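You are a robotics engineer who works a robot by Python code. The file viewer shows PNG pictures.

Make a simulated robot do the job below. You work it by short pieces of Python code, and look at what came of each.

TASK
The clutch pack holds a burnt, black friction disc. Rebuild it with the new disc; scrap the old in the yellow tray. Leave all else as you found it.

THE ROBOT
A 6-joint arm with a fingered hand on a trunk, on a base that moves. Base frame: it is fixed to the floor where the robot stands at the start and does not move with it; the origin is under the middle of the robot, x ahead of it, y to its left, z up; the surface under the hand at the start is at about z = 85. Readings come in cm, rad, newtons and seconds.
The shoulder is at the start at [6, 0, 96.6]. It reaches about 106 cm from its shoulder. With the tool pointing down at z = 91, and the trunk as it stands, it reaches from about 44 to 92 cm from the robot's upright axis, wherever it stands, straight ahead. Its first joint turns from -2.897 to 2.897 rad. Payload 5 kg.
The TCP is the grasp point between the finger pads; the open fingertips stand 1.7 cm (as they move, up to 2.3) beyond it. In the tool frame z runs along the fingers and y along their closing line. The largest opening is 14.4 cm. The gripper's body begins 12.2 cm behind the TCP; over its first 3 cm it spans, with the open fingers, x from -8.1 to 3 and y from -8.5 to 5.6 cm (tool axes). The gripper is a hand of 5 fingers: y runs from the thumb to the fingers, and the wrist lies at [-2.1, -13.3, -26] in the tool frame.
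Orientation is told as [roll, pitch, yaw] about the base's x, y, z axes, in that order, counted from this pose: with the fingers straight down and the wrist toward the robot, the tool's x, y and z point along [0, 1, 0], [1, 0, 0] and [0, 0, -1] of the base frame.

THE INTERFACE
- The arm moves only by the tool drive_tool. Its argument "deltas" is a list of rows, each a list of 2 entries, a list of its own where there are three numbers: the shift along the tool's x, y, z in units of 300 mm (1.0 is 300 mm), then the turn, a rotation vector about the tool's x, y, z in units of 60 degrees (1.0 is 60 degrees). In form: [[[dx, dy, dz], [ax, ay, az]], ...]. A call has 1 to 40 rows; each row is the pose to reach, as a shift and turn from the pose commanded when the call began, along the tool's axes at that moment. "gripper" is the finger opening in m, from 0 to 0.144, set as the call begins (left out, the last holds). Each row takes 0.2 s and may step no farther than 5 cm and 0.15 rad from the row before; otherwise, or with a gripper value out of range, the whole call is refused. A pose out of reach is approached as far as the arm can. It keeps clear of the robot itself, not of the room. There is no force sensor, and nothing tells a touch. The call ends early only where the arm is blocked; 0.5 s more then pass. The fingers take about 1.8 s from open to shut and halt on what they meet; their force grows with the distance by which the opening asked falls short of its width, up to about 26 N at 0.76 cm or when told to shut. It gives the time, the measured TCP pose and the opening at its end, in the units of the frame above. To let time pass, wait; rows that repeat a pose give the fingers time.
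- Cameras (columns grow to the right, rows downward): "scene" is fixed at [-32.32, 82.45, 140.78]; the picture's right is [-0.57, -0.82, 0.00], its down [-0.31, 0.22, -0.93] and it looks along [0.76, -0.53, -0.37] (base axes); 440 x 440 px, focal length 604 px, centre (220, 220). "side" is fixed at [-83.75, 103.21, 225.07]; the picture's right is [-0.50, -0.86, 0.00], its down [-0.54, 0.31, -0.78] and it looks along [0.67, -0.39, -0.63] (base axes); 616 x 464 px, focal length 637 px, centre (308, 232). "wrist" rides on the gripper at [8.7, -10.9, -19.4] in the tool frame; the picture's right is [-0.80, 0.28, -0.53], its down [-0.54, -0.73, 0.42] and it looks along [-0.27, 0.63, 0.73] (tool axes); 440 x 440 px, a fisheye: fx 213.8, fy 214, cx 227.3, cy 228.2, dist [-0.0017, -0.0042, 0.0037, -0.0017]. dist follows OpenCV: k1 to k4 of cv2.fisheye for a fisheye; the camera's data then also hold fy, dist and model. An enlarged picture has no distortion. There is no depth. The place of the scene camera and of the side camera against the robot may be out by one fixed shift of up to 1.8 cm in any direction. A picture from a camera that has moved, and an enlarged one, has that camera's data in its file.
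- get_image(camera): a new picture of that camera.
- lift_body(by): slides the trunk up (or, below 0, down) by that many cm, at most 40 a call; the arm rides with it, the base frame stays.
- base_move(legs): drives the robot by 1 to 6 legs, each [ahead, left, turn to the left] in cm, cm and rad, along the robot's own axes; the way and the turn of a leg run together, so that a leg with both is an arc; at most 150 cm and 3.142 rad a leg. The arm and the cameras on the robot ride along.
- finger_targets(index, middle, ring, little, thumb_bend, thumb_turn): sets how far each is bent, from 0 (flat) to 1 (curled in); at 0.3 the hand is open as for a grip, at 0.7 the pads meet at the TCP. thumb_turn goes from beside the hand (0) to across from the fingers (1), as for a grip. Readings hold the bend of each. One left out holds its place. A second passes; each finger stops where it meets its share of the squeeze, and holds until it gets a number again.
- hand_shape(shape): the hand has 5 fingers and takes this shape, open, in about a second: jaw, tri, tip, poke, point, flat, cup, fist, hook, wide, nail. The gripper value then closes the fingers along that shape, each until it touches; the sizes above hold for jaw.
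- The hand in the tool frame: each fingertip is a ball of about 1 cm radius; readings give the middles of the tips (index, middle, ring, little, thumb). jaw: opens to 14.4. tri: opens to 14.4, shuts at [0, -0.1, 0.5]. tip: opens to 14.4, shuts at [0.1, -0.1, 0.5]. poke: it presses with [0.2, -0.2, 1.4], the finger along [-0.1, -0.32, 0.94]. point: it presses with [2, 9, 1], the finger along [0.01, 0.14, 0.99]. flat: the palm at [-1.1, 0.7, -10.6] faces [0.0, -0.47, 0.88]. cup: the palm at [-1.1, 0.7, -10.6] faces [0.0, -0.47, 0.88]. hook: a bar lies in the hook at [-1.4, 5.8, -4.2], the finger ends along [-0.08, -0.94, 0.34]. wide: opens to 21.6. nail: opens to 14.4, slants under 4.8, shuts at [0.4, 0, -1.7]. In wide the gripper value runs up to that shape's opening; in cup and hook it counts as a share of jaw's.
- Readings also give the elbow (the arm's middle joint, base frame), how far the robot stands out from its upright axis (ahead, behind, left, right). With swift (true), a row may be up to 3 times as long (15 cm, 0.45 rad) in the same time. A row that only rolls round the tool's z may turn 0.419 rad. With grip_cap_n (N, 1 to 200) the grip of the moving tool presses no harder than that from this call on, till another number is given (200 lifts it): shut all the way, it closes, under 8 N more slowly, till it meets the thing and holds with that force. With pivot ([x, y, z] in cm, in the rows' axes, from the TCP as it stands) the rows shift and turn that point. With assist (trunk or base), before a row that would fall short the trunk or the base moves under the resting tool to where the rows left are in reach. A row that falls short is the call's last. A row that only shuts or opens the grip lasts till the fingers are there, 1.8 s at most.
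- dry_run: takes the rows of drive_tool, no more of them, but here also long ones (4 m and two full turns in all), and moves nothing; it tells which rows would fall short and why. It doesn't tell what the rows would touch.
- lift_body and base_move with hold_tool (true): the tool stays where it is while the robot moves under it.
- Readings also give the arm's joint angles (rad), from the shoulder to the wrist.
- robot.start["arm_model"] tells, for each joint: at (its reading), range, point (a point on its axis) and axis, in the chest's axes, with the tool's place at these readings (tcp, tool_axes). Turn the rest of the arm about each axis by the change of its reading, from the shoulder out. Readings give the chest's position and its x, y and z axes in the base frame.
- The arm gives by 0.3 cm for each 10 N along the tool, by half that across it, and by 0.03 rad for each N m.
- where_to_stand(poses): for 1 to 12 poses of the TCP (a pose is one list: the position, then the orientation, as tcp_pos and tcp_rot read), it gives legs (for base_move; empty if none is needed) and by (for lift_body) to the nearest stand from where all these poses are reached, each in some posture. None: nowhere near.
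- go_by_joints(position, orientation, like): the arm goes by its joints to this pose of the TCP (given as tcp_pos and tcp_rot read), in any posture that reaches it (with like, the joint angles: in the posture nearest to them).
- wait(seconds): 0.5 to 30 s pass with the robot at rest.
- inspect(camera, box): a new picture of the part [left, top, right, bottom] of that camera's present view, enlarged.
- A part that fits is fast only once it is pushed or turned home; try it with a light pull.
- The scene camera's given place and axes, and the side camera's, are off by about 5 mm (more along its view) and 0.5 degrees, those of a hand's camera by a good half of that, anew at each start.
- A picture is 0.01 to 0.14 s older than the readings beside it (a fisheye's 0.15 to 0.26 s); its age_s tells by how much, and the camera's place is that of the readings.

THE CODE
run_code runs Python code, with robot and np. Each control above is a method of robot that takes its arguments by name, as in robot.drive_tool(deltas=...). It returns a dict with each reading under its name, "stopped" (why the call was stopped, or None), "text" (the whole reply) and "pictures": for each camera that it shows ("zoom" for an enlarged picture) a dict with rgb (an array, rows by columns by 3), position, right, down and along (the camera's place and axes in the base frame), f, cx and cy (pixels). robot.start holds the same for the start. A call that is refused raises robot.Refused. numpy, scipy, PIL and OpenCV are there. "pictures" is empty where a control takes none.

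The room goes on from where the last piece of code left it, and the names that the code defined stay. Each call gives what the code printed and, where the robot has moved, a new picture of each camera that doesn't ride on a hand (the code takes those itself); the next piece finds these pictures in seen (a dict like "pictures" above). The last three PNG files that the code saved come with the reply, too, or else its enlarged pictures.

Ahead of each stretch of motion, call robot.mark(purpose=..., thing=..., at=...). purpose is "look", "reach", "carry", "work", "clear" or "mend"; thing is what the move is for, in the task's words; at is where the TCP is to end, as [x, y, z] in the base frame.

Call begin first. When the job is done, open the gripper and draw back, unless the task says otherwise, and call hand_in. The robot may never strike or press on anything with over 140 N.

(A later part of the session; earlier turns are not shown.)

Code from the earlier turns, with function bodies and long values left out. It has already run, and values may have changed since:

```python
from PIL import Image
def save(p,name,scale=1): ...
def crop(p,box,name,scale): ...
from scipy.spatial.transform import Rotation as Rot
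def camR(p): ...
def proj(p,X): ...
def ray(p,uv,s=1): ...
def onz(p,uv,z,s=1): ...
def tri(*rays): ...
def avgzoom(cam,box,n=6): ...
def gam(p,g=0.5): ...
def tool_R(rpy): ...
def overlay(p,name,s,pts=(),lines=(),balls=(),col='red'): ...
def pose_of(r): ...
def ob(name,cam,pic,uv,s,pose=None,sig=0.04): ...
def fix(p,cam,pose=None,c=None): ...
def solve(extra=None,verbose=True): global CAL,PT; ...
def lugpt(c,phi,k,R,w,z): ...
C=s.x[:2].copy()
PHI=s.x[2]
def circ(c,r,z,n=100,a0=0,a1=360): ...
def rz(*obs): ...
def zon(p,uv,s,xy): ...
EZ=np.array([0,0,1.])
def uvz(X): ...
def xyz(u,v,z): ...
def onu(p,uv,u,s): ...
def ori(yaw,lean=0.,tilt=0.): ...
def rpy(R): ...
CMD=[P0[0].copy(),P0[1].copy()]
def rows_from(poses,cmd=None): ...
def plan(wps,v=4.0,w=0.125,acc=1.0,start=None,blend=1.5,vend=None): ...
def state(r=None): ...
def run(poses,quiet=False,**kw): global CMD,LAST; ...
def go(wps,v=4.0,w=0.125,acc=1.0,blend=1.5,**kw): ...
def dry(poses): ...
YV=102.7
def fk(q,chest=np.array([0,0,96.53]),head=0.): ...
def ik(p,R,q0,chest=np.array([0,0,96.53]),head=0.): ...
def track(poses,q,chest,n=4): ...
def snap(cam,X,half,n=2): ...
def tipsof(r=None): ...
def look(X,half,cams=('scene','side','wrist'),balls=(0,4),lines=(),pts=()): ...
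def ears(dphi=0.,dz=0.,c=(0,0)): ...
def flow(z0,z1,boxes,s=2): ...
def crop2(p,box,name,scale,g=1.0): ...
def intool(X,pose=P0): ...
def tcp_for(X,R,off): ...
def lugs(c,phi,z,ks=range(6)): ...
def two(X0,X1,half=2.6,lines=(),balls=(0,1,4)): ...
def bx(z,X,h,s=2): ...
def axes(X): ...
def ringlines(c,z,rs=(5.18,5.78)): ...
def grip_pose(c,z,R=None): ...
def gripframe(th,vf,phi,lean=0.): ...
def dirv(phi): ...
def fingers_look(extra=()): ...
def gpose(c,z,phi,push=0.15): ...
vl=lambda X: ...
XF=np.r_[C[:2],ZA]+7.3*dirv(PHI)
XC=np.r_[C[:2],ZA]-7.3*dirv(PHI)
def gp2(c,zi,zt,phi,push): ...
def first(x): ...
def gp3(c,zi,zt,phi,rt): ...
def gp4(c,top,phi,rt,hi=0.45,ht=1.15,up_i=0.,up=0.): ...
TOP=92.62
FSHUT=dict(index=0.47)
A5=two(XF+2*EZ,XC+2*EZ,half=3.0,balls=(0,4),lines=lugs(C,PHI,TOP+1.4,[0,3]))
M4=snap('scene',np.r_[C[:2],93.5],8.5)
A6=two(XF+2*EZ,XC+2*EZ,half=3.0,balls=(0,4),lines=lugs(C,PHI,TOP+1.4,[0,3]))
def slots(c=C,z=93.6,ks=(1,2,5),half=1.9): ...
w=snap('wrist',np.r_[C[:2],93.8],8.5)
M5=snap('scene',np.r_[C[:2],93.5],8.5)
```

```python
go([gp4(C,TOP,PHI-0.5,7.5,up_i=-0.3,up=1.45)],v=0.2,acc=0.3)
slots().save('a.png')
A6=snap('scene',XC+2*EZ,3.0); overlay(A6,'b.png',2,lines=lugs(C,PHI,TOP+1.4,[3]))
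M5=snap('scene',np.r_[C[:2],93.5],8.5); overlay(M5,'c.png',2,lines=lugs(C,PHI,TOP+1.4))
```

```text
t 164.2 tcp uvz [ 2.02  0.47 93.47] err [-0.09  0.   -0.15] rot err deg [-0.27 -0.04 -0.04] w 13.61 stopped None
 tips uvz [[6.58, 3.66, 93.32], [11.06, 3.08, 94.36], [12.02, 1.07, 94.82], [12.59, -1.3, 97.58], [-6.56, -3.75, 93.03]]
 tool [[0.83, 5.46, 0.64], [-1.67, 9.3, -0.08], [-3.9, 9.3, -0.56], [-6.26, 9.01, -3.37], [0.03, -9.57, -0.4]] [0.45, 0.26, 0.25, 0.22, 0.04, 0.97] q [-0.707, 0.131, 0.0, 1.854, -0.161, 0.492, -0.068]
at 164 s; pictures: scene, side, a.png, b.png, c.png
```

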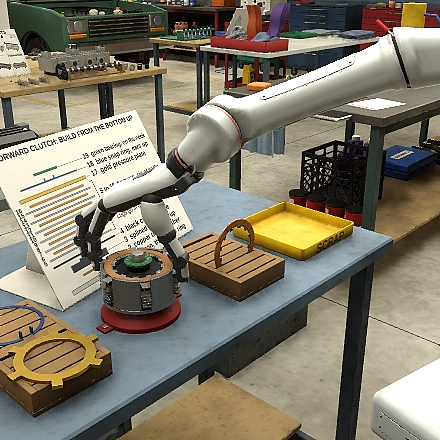

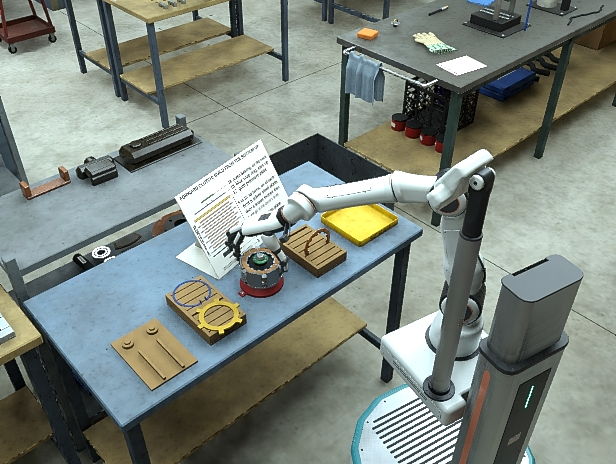

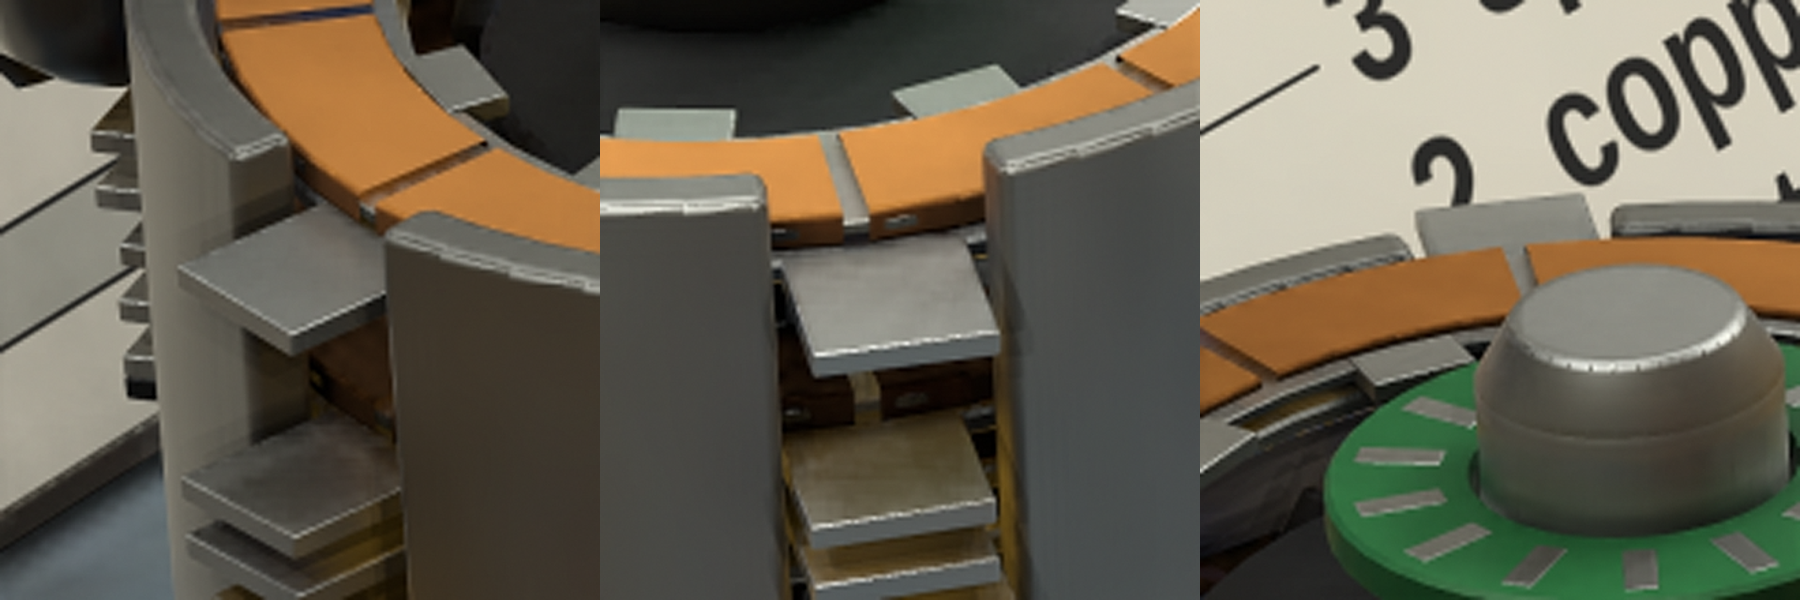

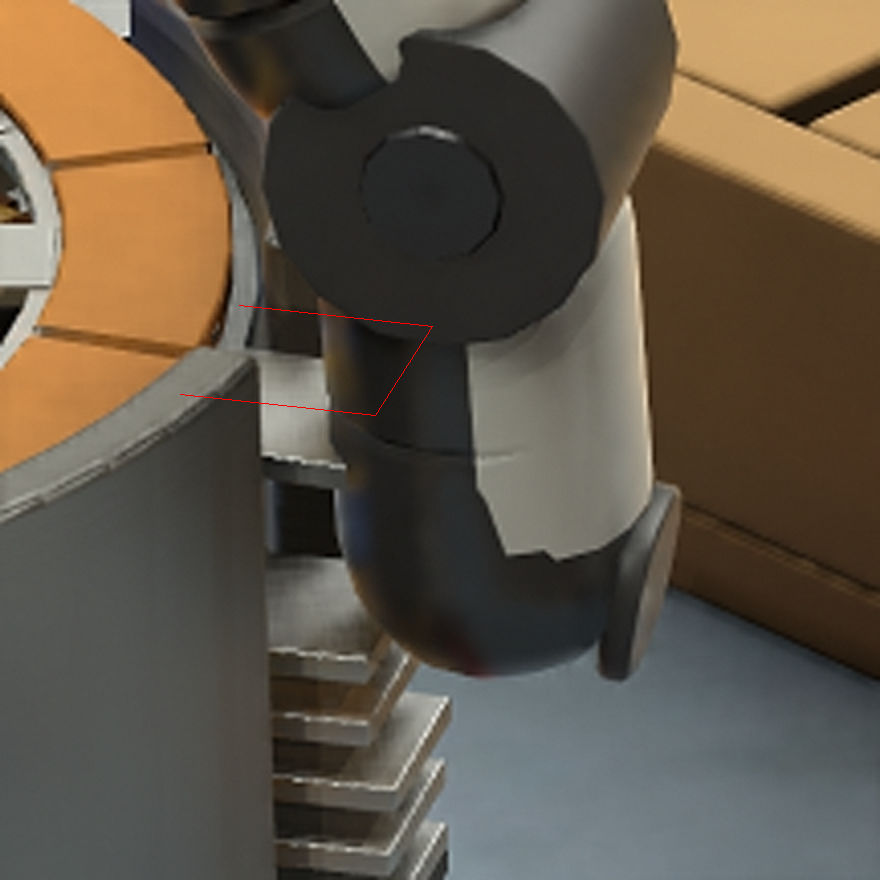

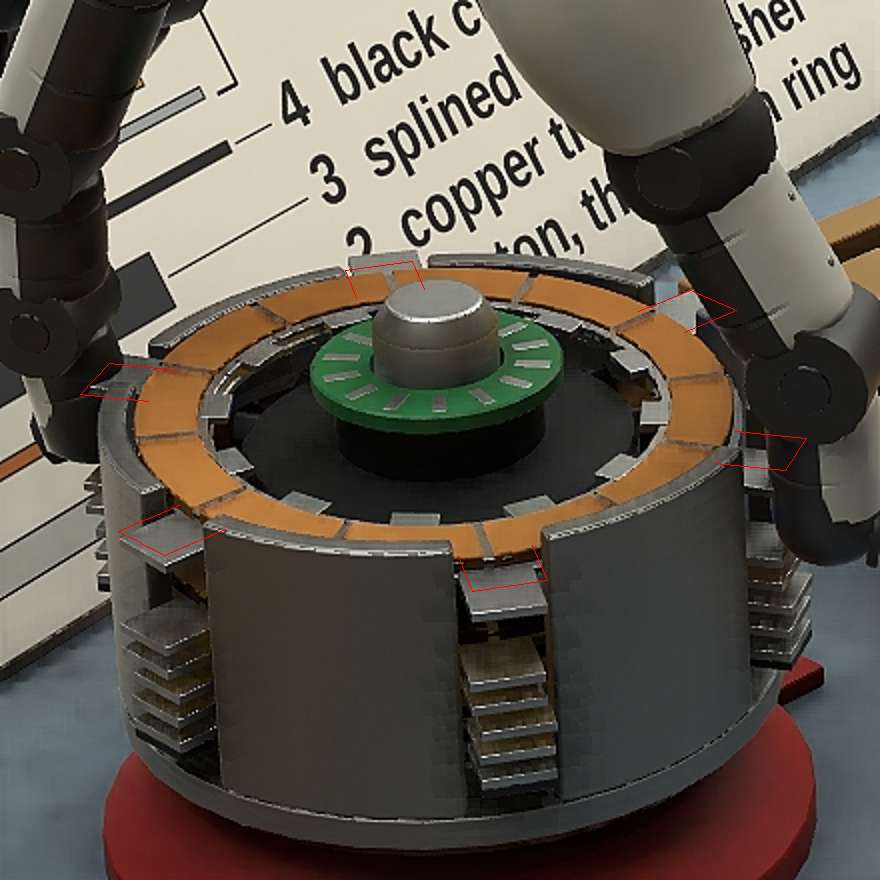

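```python
go([gp4(C,TOP,PHI-0.5,7.52,up_i=-0.8,up=3.7)],v=0.7,acc=0.3)
A5=two(XF+4*EZ,XC+4*EZ,half=3.0,balls=(0,4),lines=lugs(C,PHI,TOP+3.2,[0,3]))
M4=snap('scene',np.r_[C[:2],94.5],8.5); overlay(M4,'c.png',2,lines=lugs(C,PHI,TOP+3.2))
```

```text
t 165.6 tcp uvz [ 1.91  0.36 95.28] err [-0.02  0.09 -0.03] rot err deg [-0.08 -0.18  0.15] w 13.61 stopped None
 tips uvz [[6.46, 3.53, 94.91], [10.98, 2.96, 95.81], [11.94, 0.95, 96.29], [12.6, -1.36, 99.07], [-6.7, -3.84, 95.21]]
 tool [[0.83, 5.46, 0.64], [-1.67, 9.3, -0.08], [-3.9, 9.3, -0.56], [-6.26, 9.01, -3.37], [0.03, -9.57, -0.4]] [0.45, 0.26, 0.25, 0.22, 0.04, 0.97] q [-0.707, 0.133, 0.0, 1.787, -0.188, 0.609, -0.105]
at 166 s; pictures: scene, side, a.png, b.png, c.png
```

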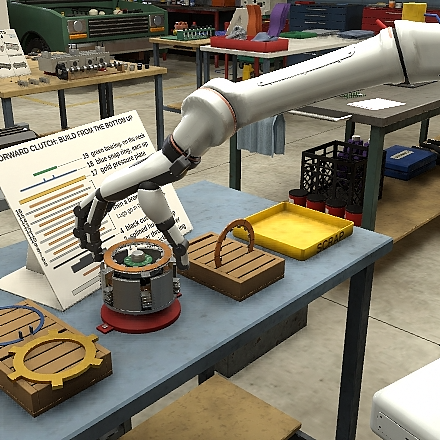

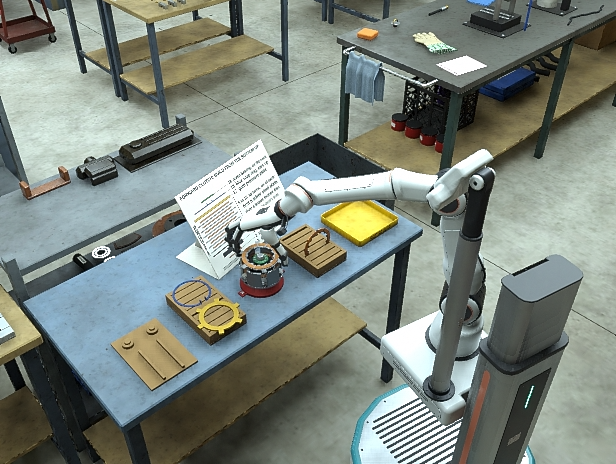

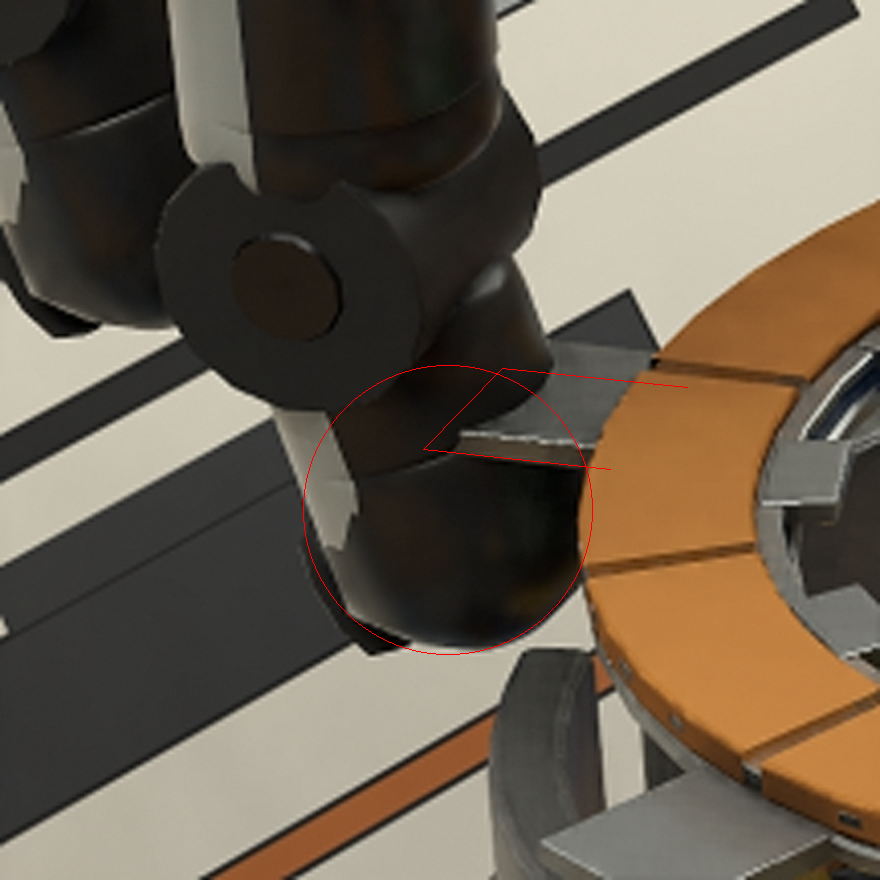

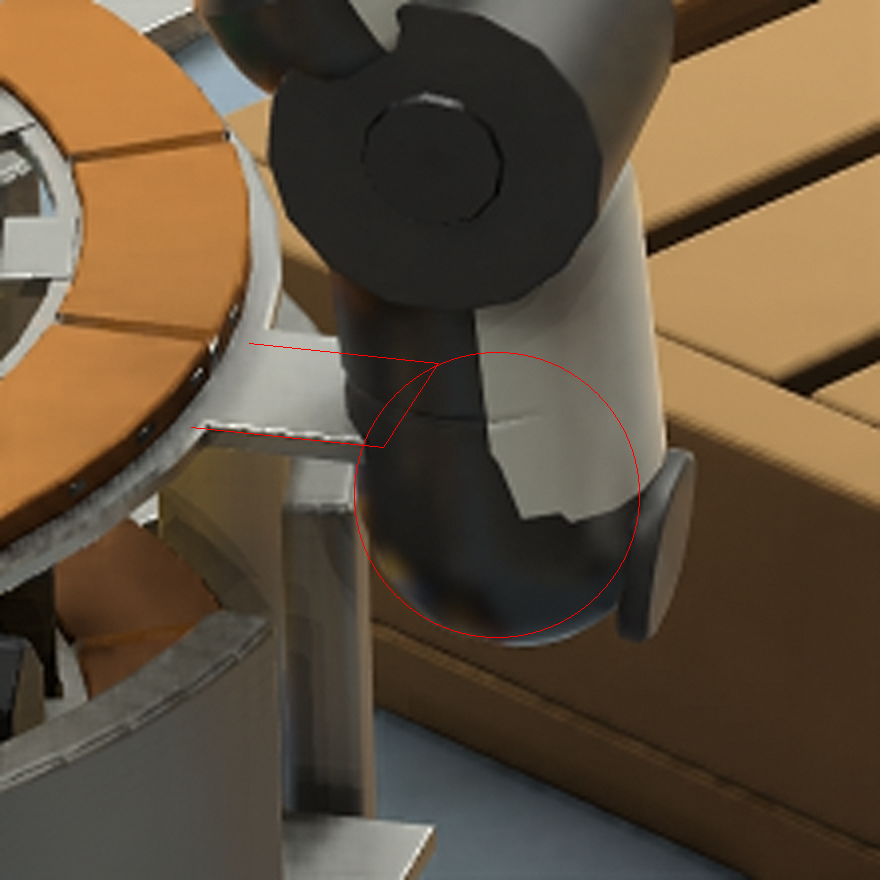

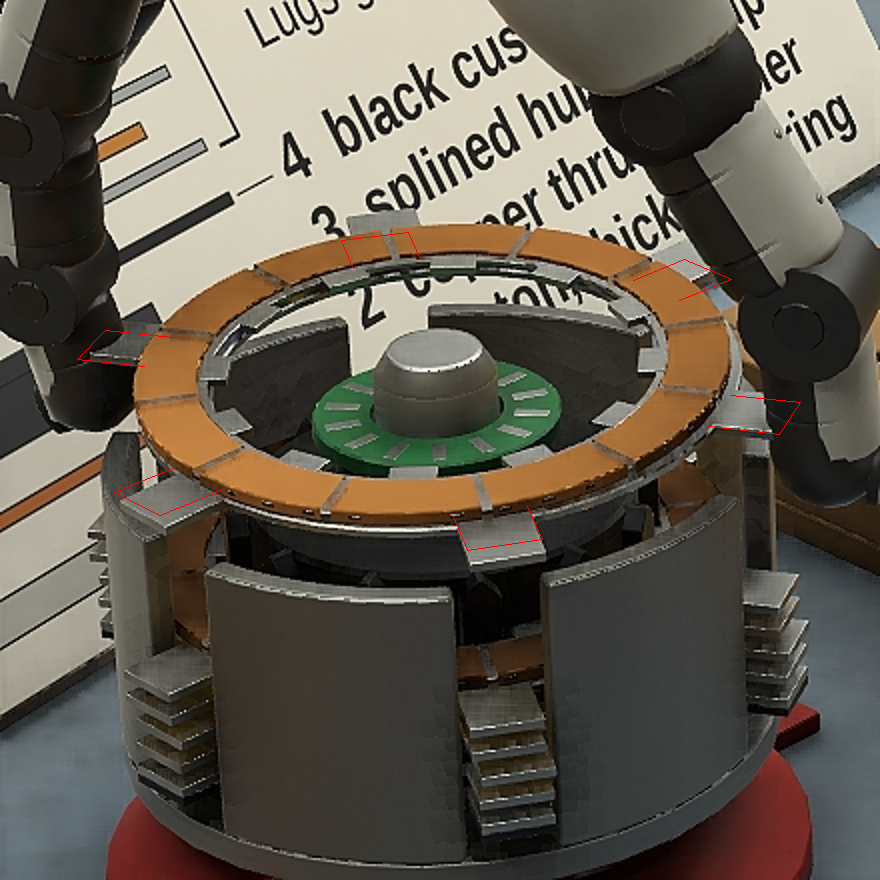

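```python
def rackl(u0,u1,v0,v1,z): return [np.array([xyz(u0,v0,z),xyz(u1,v0,z),xyz(u1,v1,z),xyz(u0,v1,z),xyz(u0,v0,z)])]
CGo=xyz(-6.22,20.9,0)
LN=rackl(-10.7,12,14.5,27.6,88.9)+lugs(CGo,YV,89.48)+[circ(CGo,5.75,89.48),circ(CGo,4.2,89.48)]
zs=snap('scene',xyz(-6,20,89),9,n=3); overlay(zs,'a.png',2.4,lines=LN)
zd=snap('side',xyz(-5,21,89),9,n=3); overlay(zd,'b.png',2,lines=LN)
```

```text
at 166 s; pictures: a.png, b.png
```

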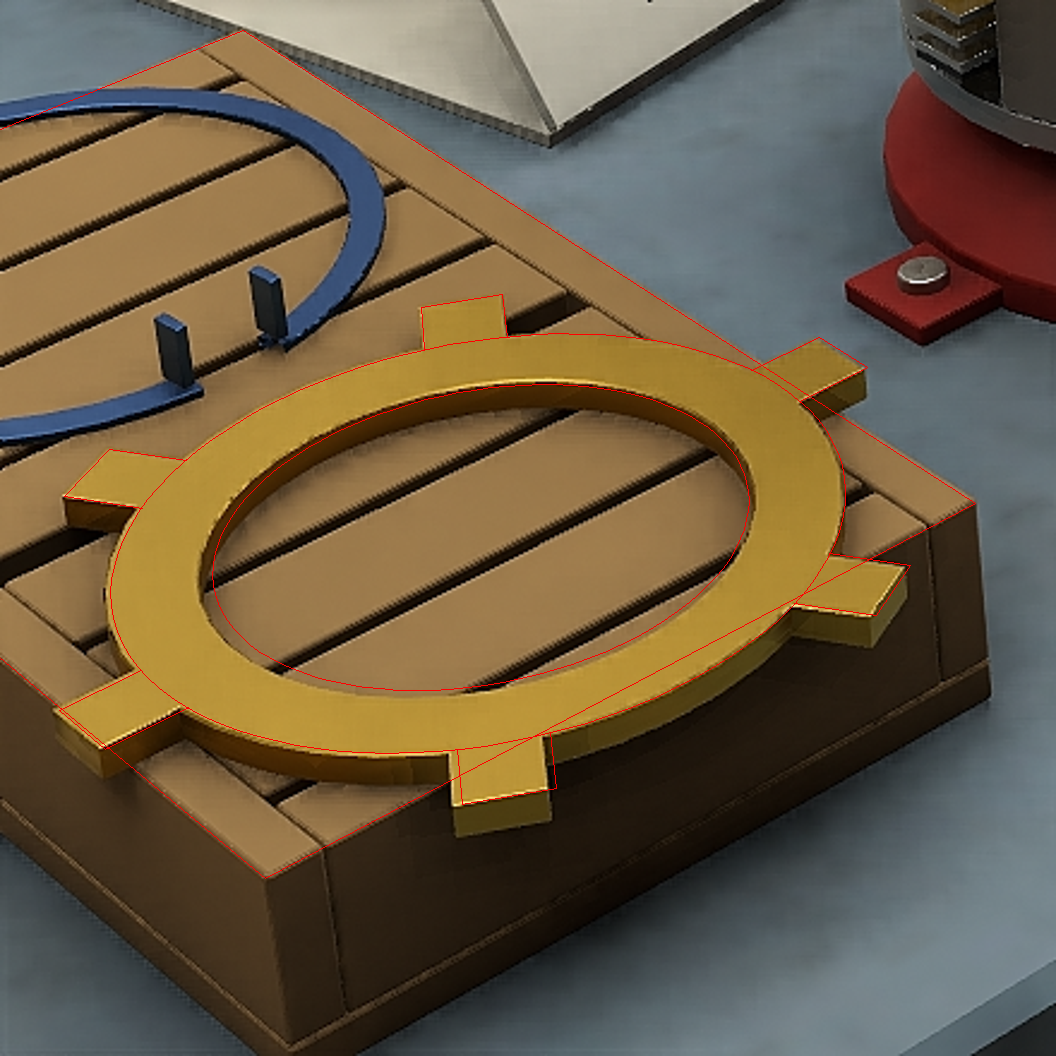

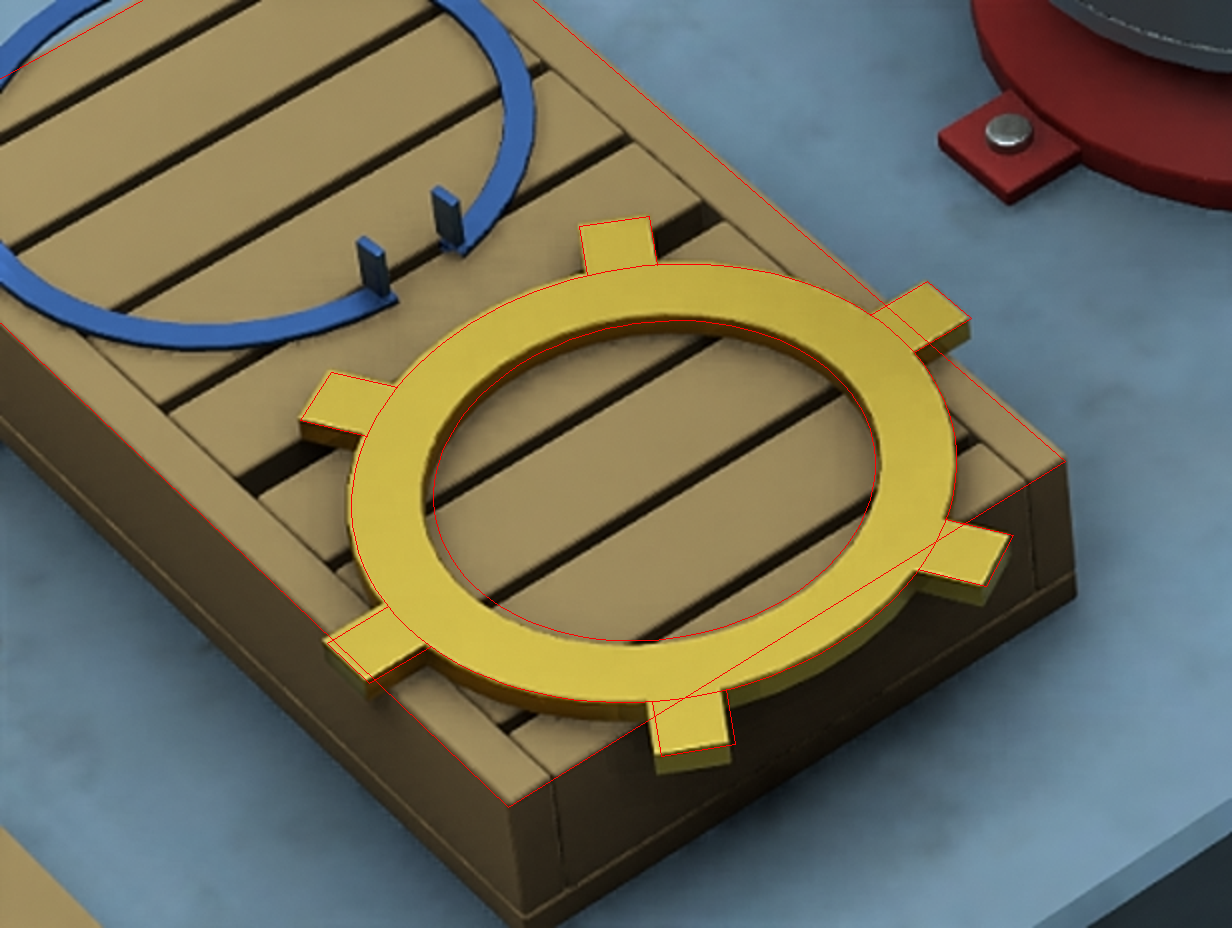

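```python
def oframe(phi,roll=0.,pitch=0.):
    "roll: about the pinch line (+ = camera side up); pitch: + = finger side up"
    return Rot.from_euler('z',phi,degrees=True).as_matrix()@Rot.from_euler('y',-pitch,degrees=True).as_matrix()@Rot.from_euler('x',roll,degrees=True).as_matrix()
def sethold(X,phi,roll=0.,pitch=0.):
    global HOLD
    HOLD=(CMD[1].T@(np.array(X)-CMD[0]),CMD[1].T@oframe(phi,roll,pitch))
def hp(c,top,phi,roll=0.,pitch=0.):
    R=oframe(phi,roll,pitch)@HOLD[1].T; return np.r_[c[:2],top]-R@HOLD[0],R
sethold(np.r_[C[:2],95.87],PHI-0.2,-3.5,0.5)
Y1=YV+13.2; CS=xyz(-6.0,21.4,0)
ps=plan([hp(C,98.9,PHI)+(1.5,),hp(CS,98.4,Y1)+(3.0,),hp(CS,92.0,Y1)+(2.2,)],v=3,w=0.11,acc=0.5,blend=1.0)
r=robot.dry_run(deltas=rows_from(ps)); print(len(ps),r['text'][:200])
assert 'every row is in reach' in r['text']
run(ps)
X=np.r_[CS[:2],91]
LN=rackl(-10.7,12,14.5,27.6,88.9)+lugs(xyz(-6.2,21.22,0),Y1,92.0)
L1=look(X,10,lines=LN,balls=(0,4))
```

```text
21 every row is in reach
fingertips at the last pose, as now bent (base frame): [[37.5, 67.9, 91.3], [38.4, 72.4, 92.0], [40.5, 73.2, 92.3], [43.0, 73.8, 94.9], [44.0, 54.3, 91.6]]
t 170.2 tcp uvz [-5.92 23.34 91.57] err [-0.01 -0.02 -0.24] rot err deg [-0.26  0.06  0.05] w 13.61 stopped None
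 tips uvz [[-7.68, 28.61, 91.21], [-5.81, 32.78, 91.95], [-3.58, 33.14, 92.3], [-1.03, 33.16, 94.96], [-4.34, 13.9, 91.56]]
 tool [[0.83, 5.46, 0.64], [-1.67, 9.3, -0.08], [-3.9, 9.3, -0.56], [-6.26, 9.01, -3.37], [0.03, -9.57, -0.4]] [0.45, 0.26, 0.25, 0.22, 0.04, 0.97] q [-0.867, 0.7, 0.0, 1.065, 0.302, 1.374, -1.674]
at 170 s; pictures: scene, side, a.png, b.png, c.png
```

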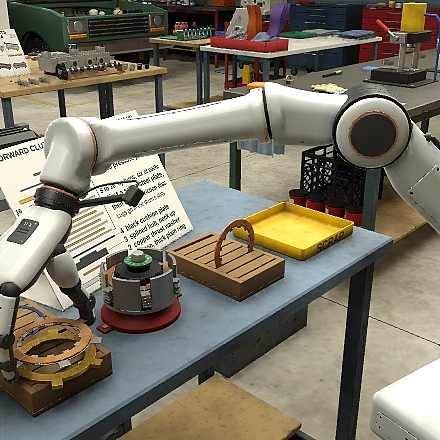

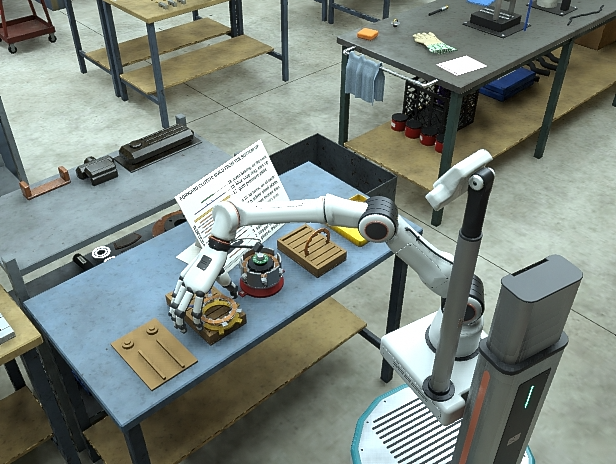

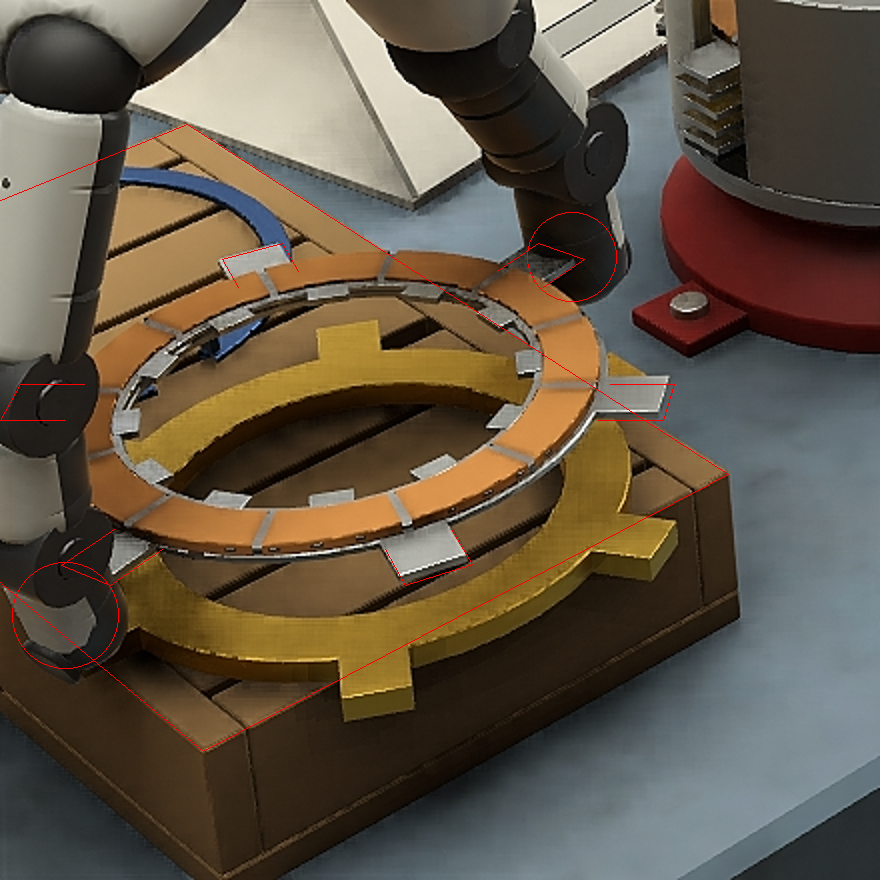

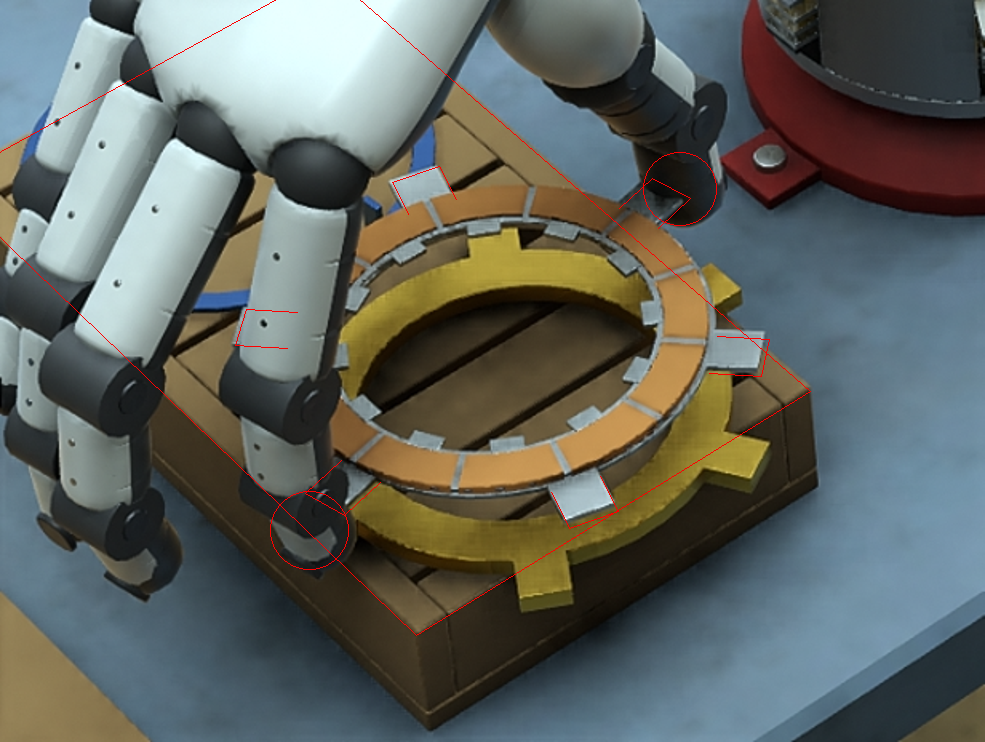

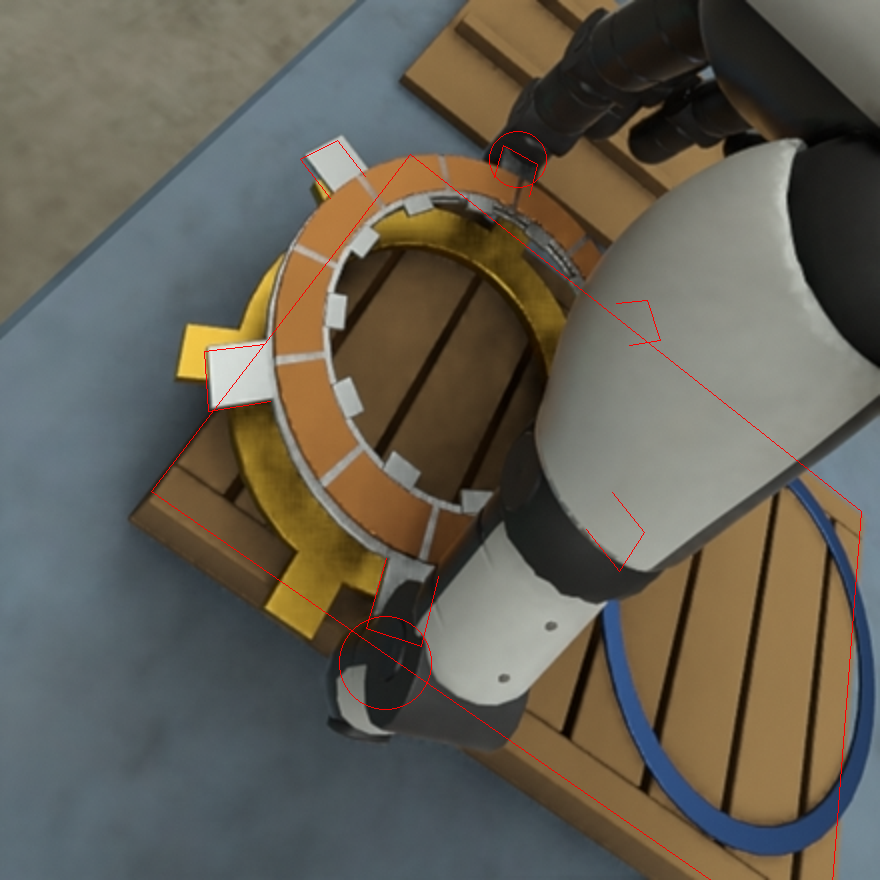

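```python
CS=xyz(-6.03,21.3,0)
go([hp(CS,89.55,Y1)],v=0.9,acc=0.35)
X=np.r_[CS[:2],89.6]
LN=lugs(xyz(-6.2,21.15,0),Y1,89.65)
L2=look(X,10,cams=('scene','side'),lines=LN,balls=(0,4))
T=tipsof(); z=snap('scene',T[4]+0.5*EZ,3); overlay(z,'c.png',2,lines=LN,balls=[(T[4],1)])
```

```text
t 171.5 tcp uvz [-5.87 23.18 89.08] err [-0.09  0.04 -0.2 ] rot err deg [-0.15  0.08 -0.01] w 13.61 stopped None
 tips uvz [[-7.64, 28.44, 88.71], [-5.77, 32.62, 89.44], [-3.55, 32.98, 89.79], [-1.0, 33.01, 92.45], [-4.28, 13.73, 89.09]]
 tool [[0.83, 5.46, 0.64], [-1.67, 9.3, -0.08], [-3.9, 9.3, -0.56], [-6.26, 9.01, -3.37], [0.03, -9.57, -0.4]] [0.45, 0.26, 0.25, 0.22, 0.04, 0.97] q [-0.867, 0.707, 0.0, 1.115, 0.337, 1.321, -1.695]
at 172 s; pictures: scene, side, a.png, b.png, c.png
```

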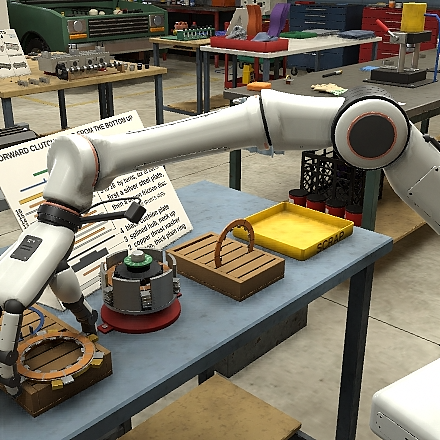

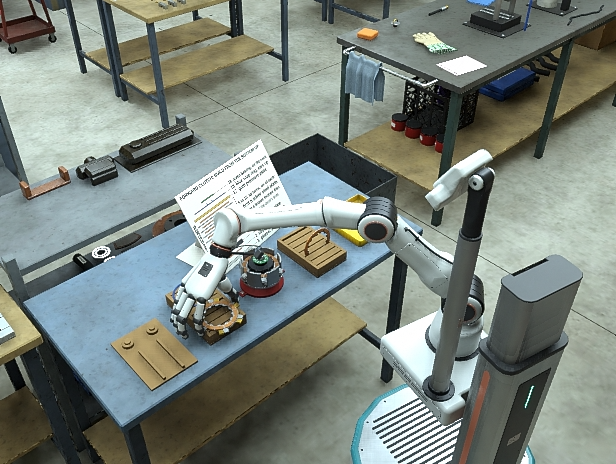

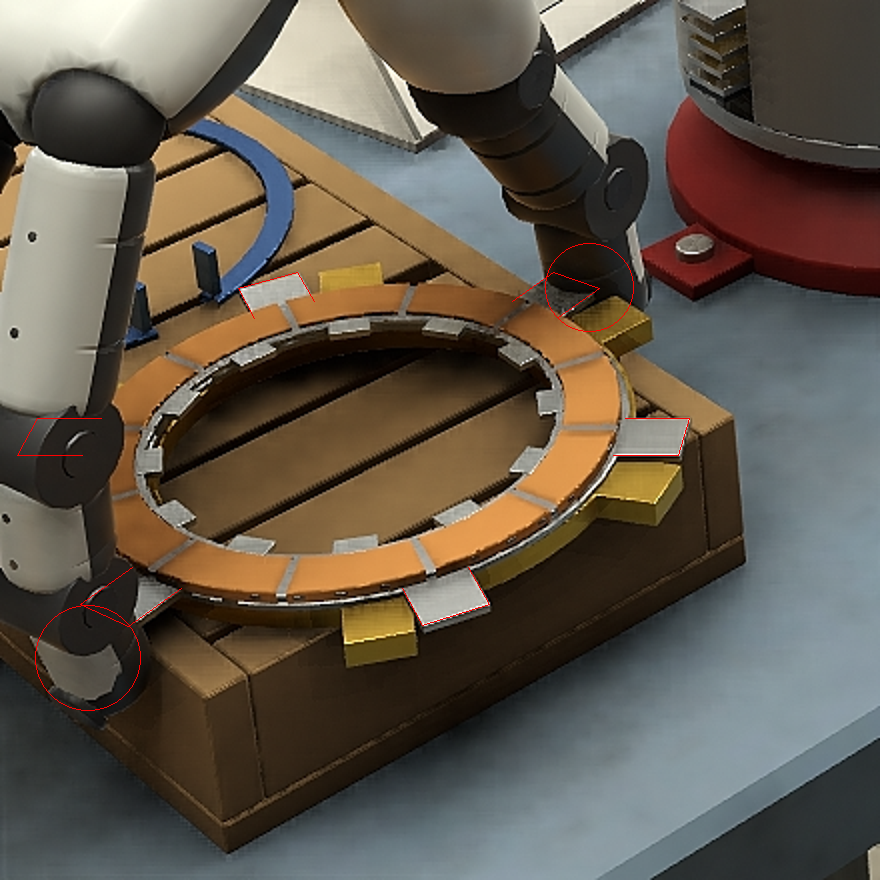

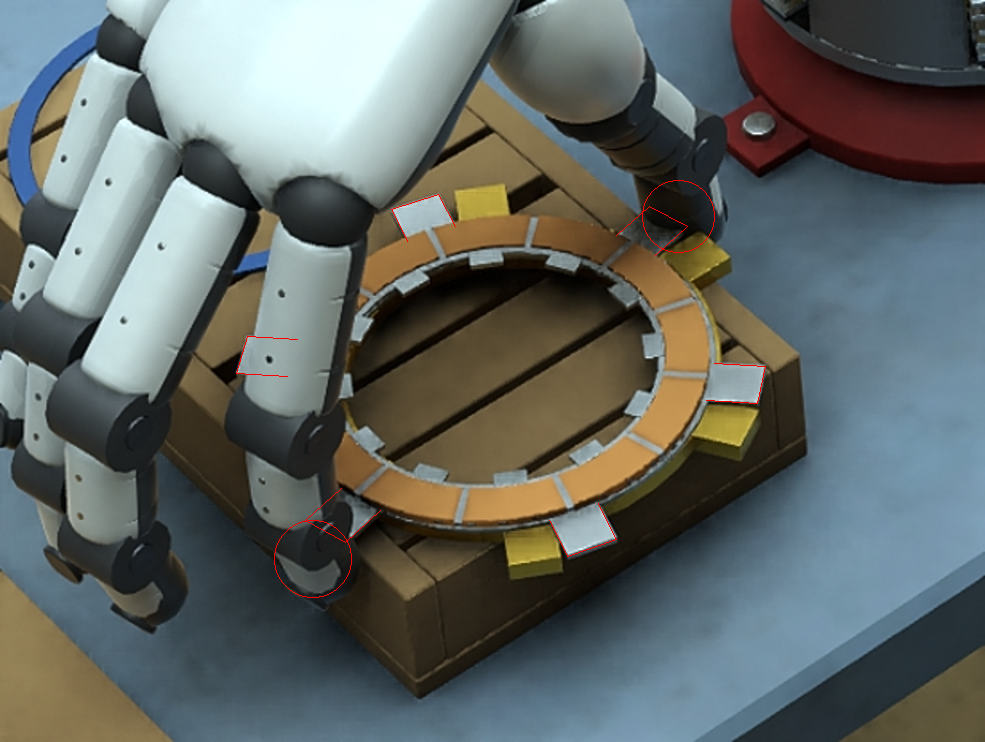

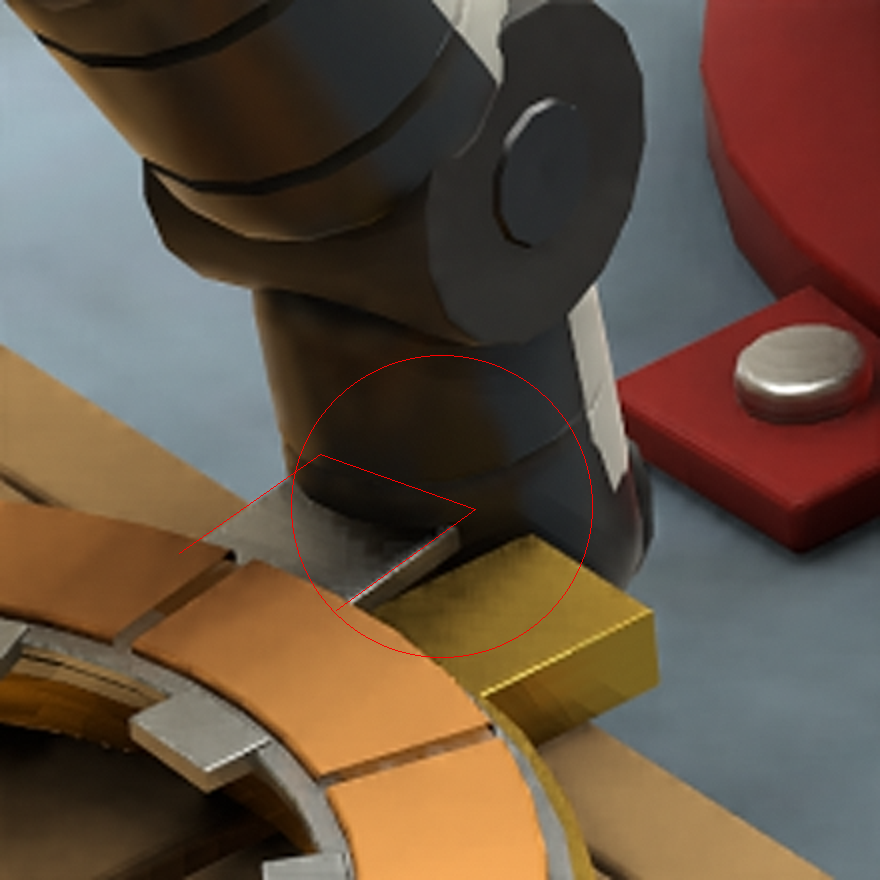

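```python
PARK={15:dict(pose=(CMD[0].copy(),CMD[1].copy()),c=CS.copy(),phi=Y1,top=89.65,snap=L2)}
robot.mark(purpose='clear',thing='top steel plate with its friction disc',at=[float(x) for x in CMD[0]+8*EZ])
p,R=CMD; d=dirv(Y1)
run([(p-0.35*d,R),(p-0.75*d+0.1*EZ,R),(p-0.8*d+0.7*EZ,R)],gripper=0.165,quiet=True)
TOP=92.11; PH=PHI-0.2
robot.mark(purpose='reach',thing='second steel plate with its friction disc',at=[float(x) for x in gp4(C,TOP,PH,7.75)[0]])
wp=[(p-0.8*d+9.3*EZ,R,3),gp4(C,99.0,PH,8.45)+(4,),gp4(C,TOP+1.5,PH,8.45)+(2.5,)]
go(wp,v=4,w=0.13,acc=1.0,blend=0.7)
z=snap('scene',X,10); overlay(z,'a.png',2,lines=LN); PARK[15]['after']=z
T=tipsof(); z=snap('scene',T[4]+0.0*EZ,3.0); overlay(z,'b.png',2,balls=[(T[4],1)],lines=[np.array([T[4]-EZ,T[4]+3*EZ])])
w=snap('wrist',np.r_[C[:2],92.5],9); save(w,'c.png',2)
```

```text
t 176.5 tcp uvz [ 1.22  0.14 93.13] err [-0.11 -0.12 -0.08] rot err deg [-0.18 -0.19  0.25] w 16.46 stopped None
 tips uvz [[9.02, 4.89, 94.29], [10.18, 2.8, 94.28], [11.3, 0.83, 94.78], [11.65, -1.54, 97.31], [-7.17, -3.99, 92.45]]
 tool [[0.8, 9.17, -0.19], [-1.59, 9.28, -0.18], [-3.85, 9.46, -0.68], [-6.11, 8.99, -3.29], [0.03, -9.37, -0.31]] [0.27, 0.26, 0.25, 0.21, 0.06, 0.97] q [-0.705, 0.101, 0.0, 1.904, -0.141, 0.443, -0.063]
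at 177 s; pictures: scene, side, a.png, b.png, c.png
```

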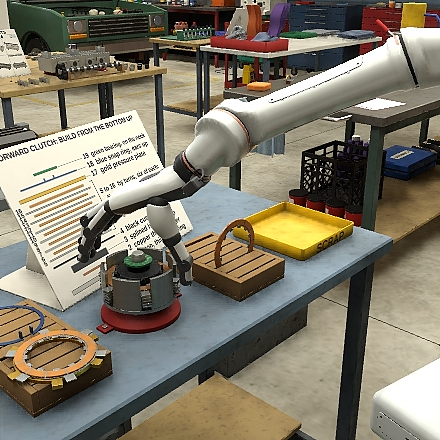

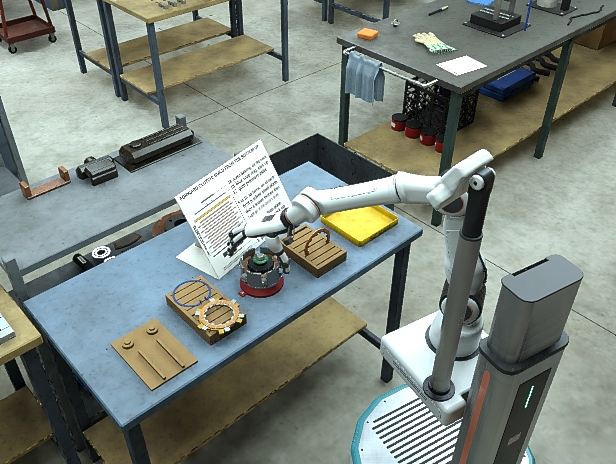

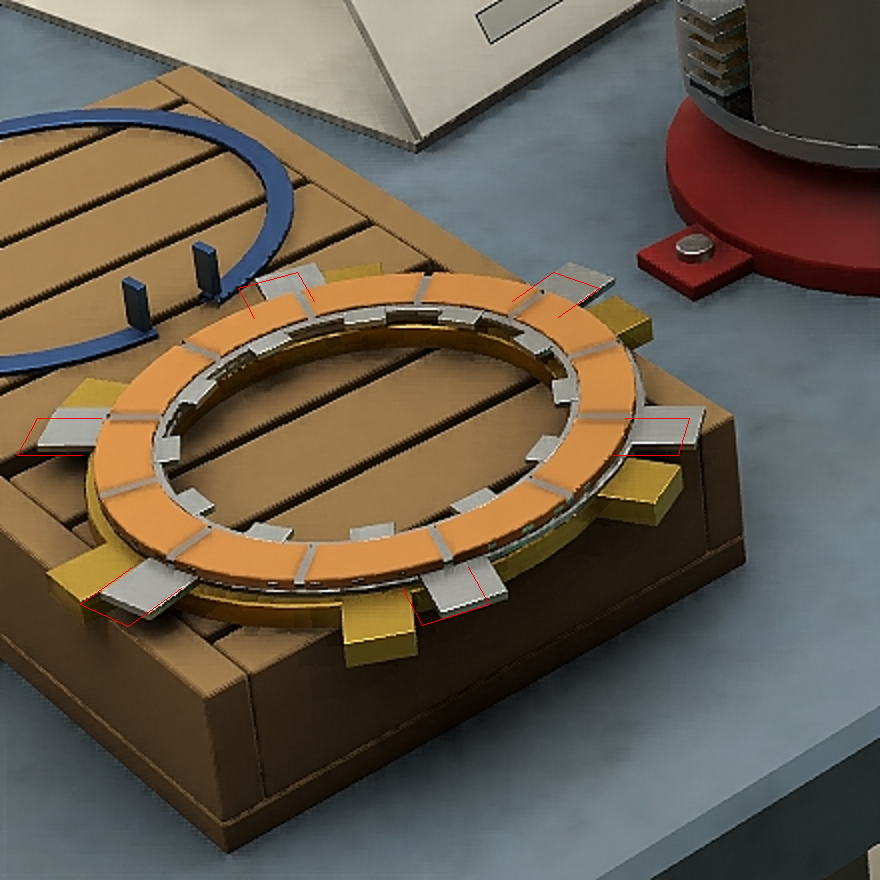

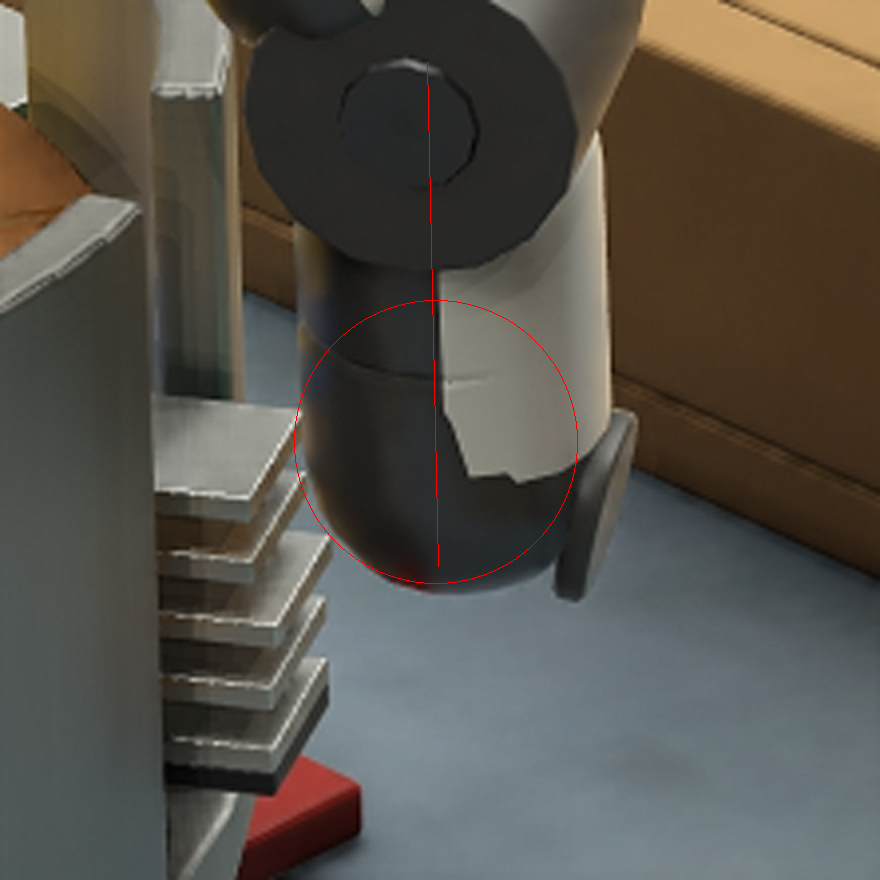

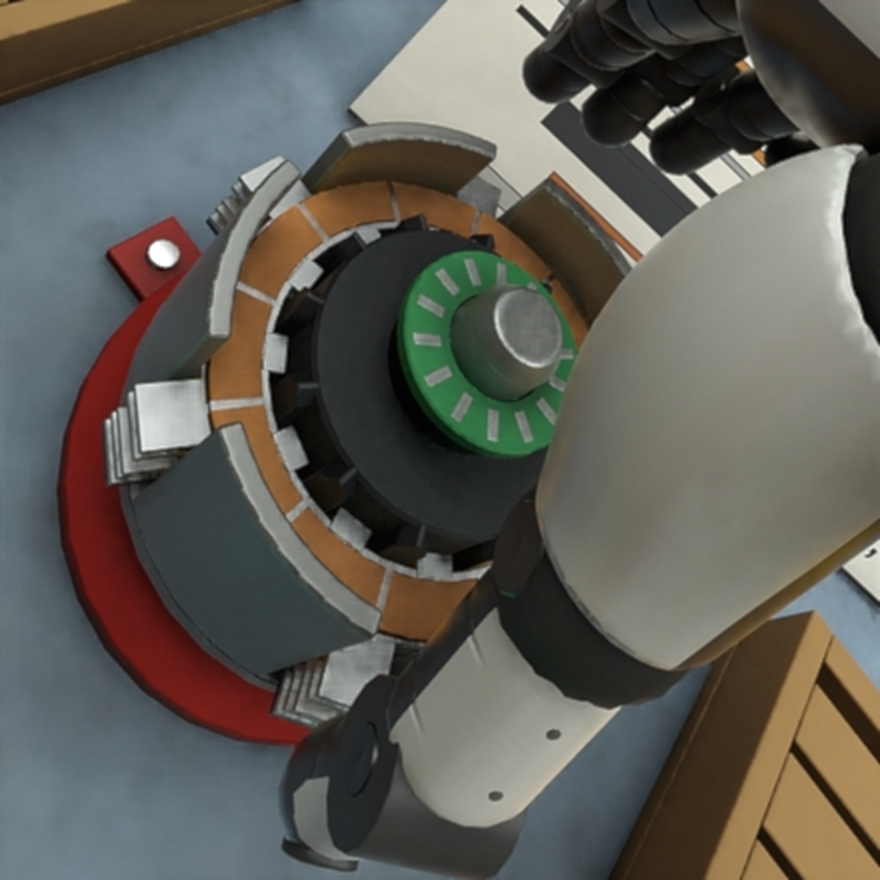

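```python
go([gp4(C,TOP,PH,8.3),gp4(C,TOP,PH,7.78)],v=0.8,acc=0.4,blend=0.1,quiet=True)
LAST=robot.finger_targets(**FSHUT)
robot.mark(purpose='carry',thing='second steel plate with its friction disc',at=[float(x) for x in gp4(CS,90.15,YV-13.2,7.6)[0]])
run([tuple(CMD)]*2+plan([gp4(C,TOP,PH,7.68,up_i=0.9)],v=0.4,acc=0.3))
def chk(top,z):
    T=tipsof(); ims=[]
    for X in (np.r_[C[:2],z]+7.3*dirv(PHI),np.r_[C[:2],z]-7.3*dirv(PHI)):
        zz=snap('scene',X,3.0); overlay(zz,'/tmp/t.png',2,lines=lugs(C,PHI,top,[0,3])); ims.append(Image.open('/tmp/t.png').copy())
    Mo=Image.new('RGB',(1760,880)); Mo.paste(ims[0],(0,0)); Mo.paste(ims[1],(880,0)); Mo.save('a.png')
    slots(z=z).save('b.png')
chk(TOP,TOP+0.3)
```

```text
t 180.8 tcp uvz [ 1.67  0.36 92.46] err [ 0.13  0.06 -0.35] rot err deg [-0.22 -0.16  0.08] w 13.08 stopped None
 tips uvz [[5.95, 3.46, 92.94], [10.48, 3.03, 94.07], [11.64, 1.01, 94.69], [11.85, -1.44, 97.16], [-6.49, -3.83, 91.27]]
 tool [[0.87, 5.22, 0.42], [-1.53, 9.22, -0.07], [-3.85, 9.46, -0.68], [-6.11, 8.99, -3.29], [-0.1, -9.24, -0.38]] [0.47, 0.26, 0.25, 0.21, 0.06, 0.97] q [-0.705, 0.098, 0.0, 1.955, -0.11, 0.316, -0.028]
at 181 s; pictures: scene, side, t.png, a.png, b.png
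```

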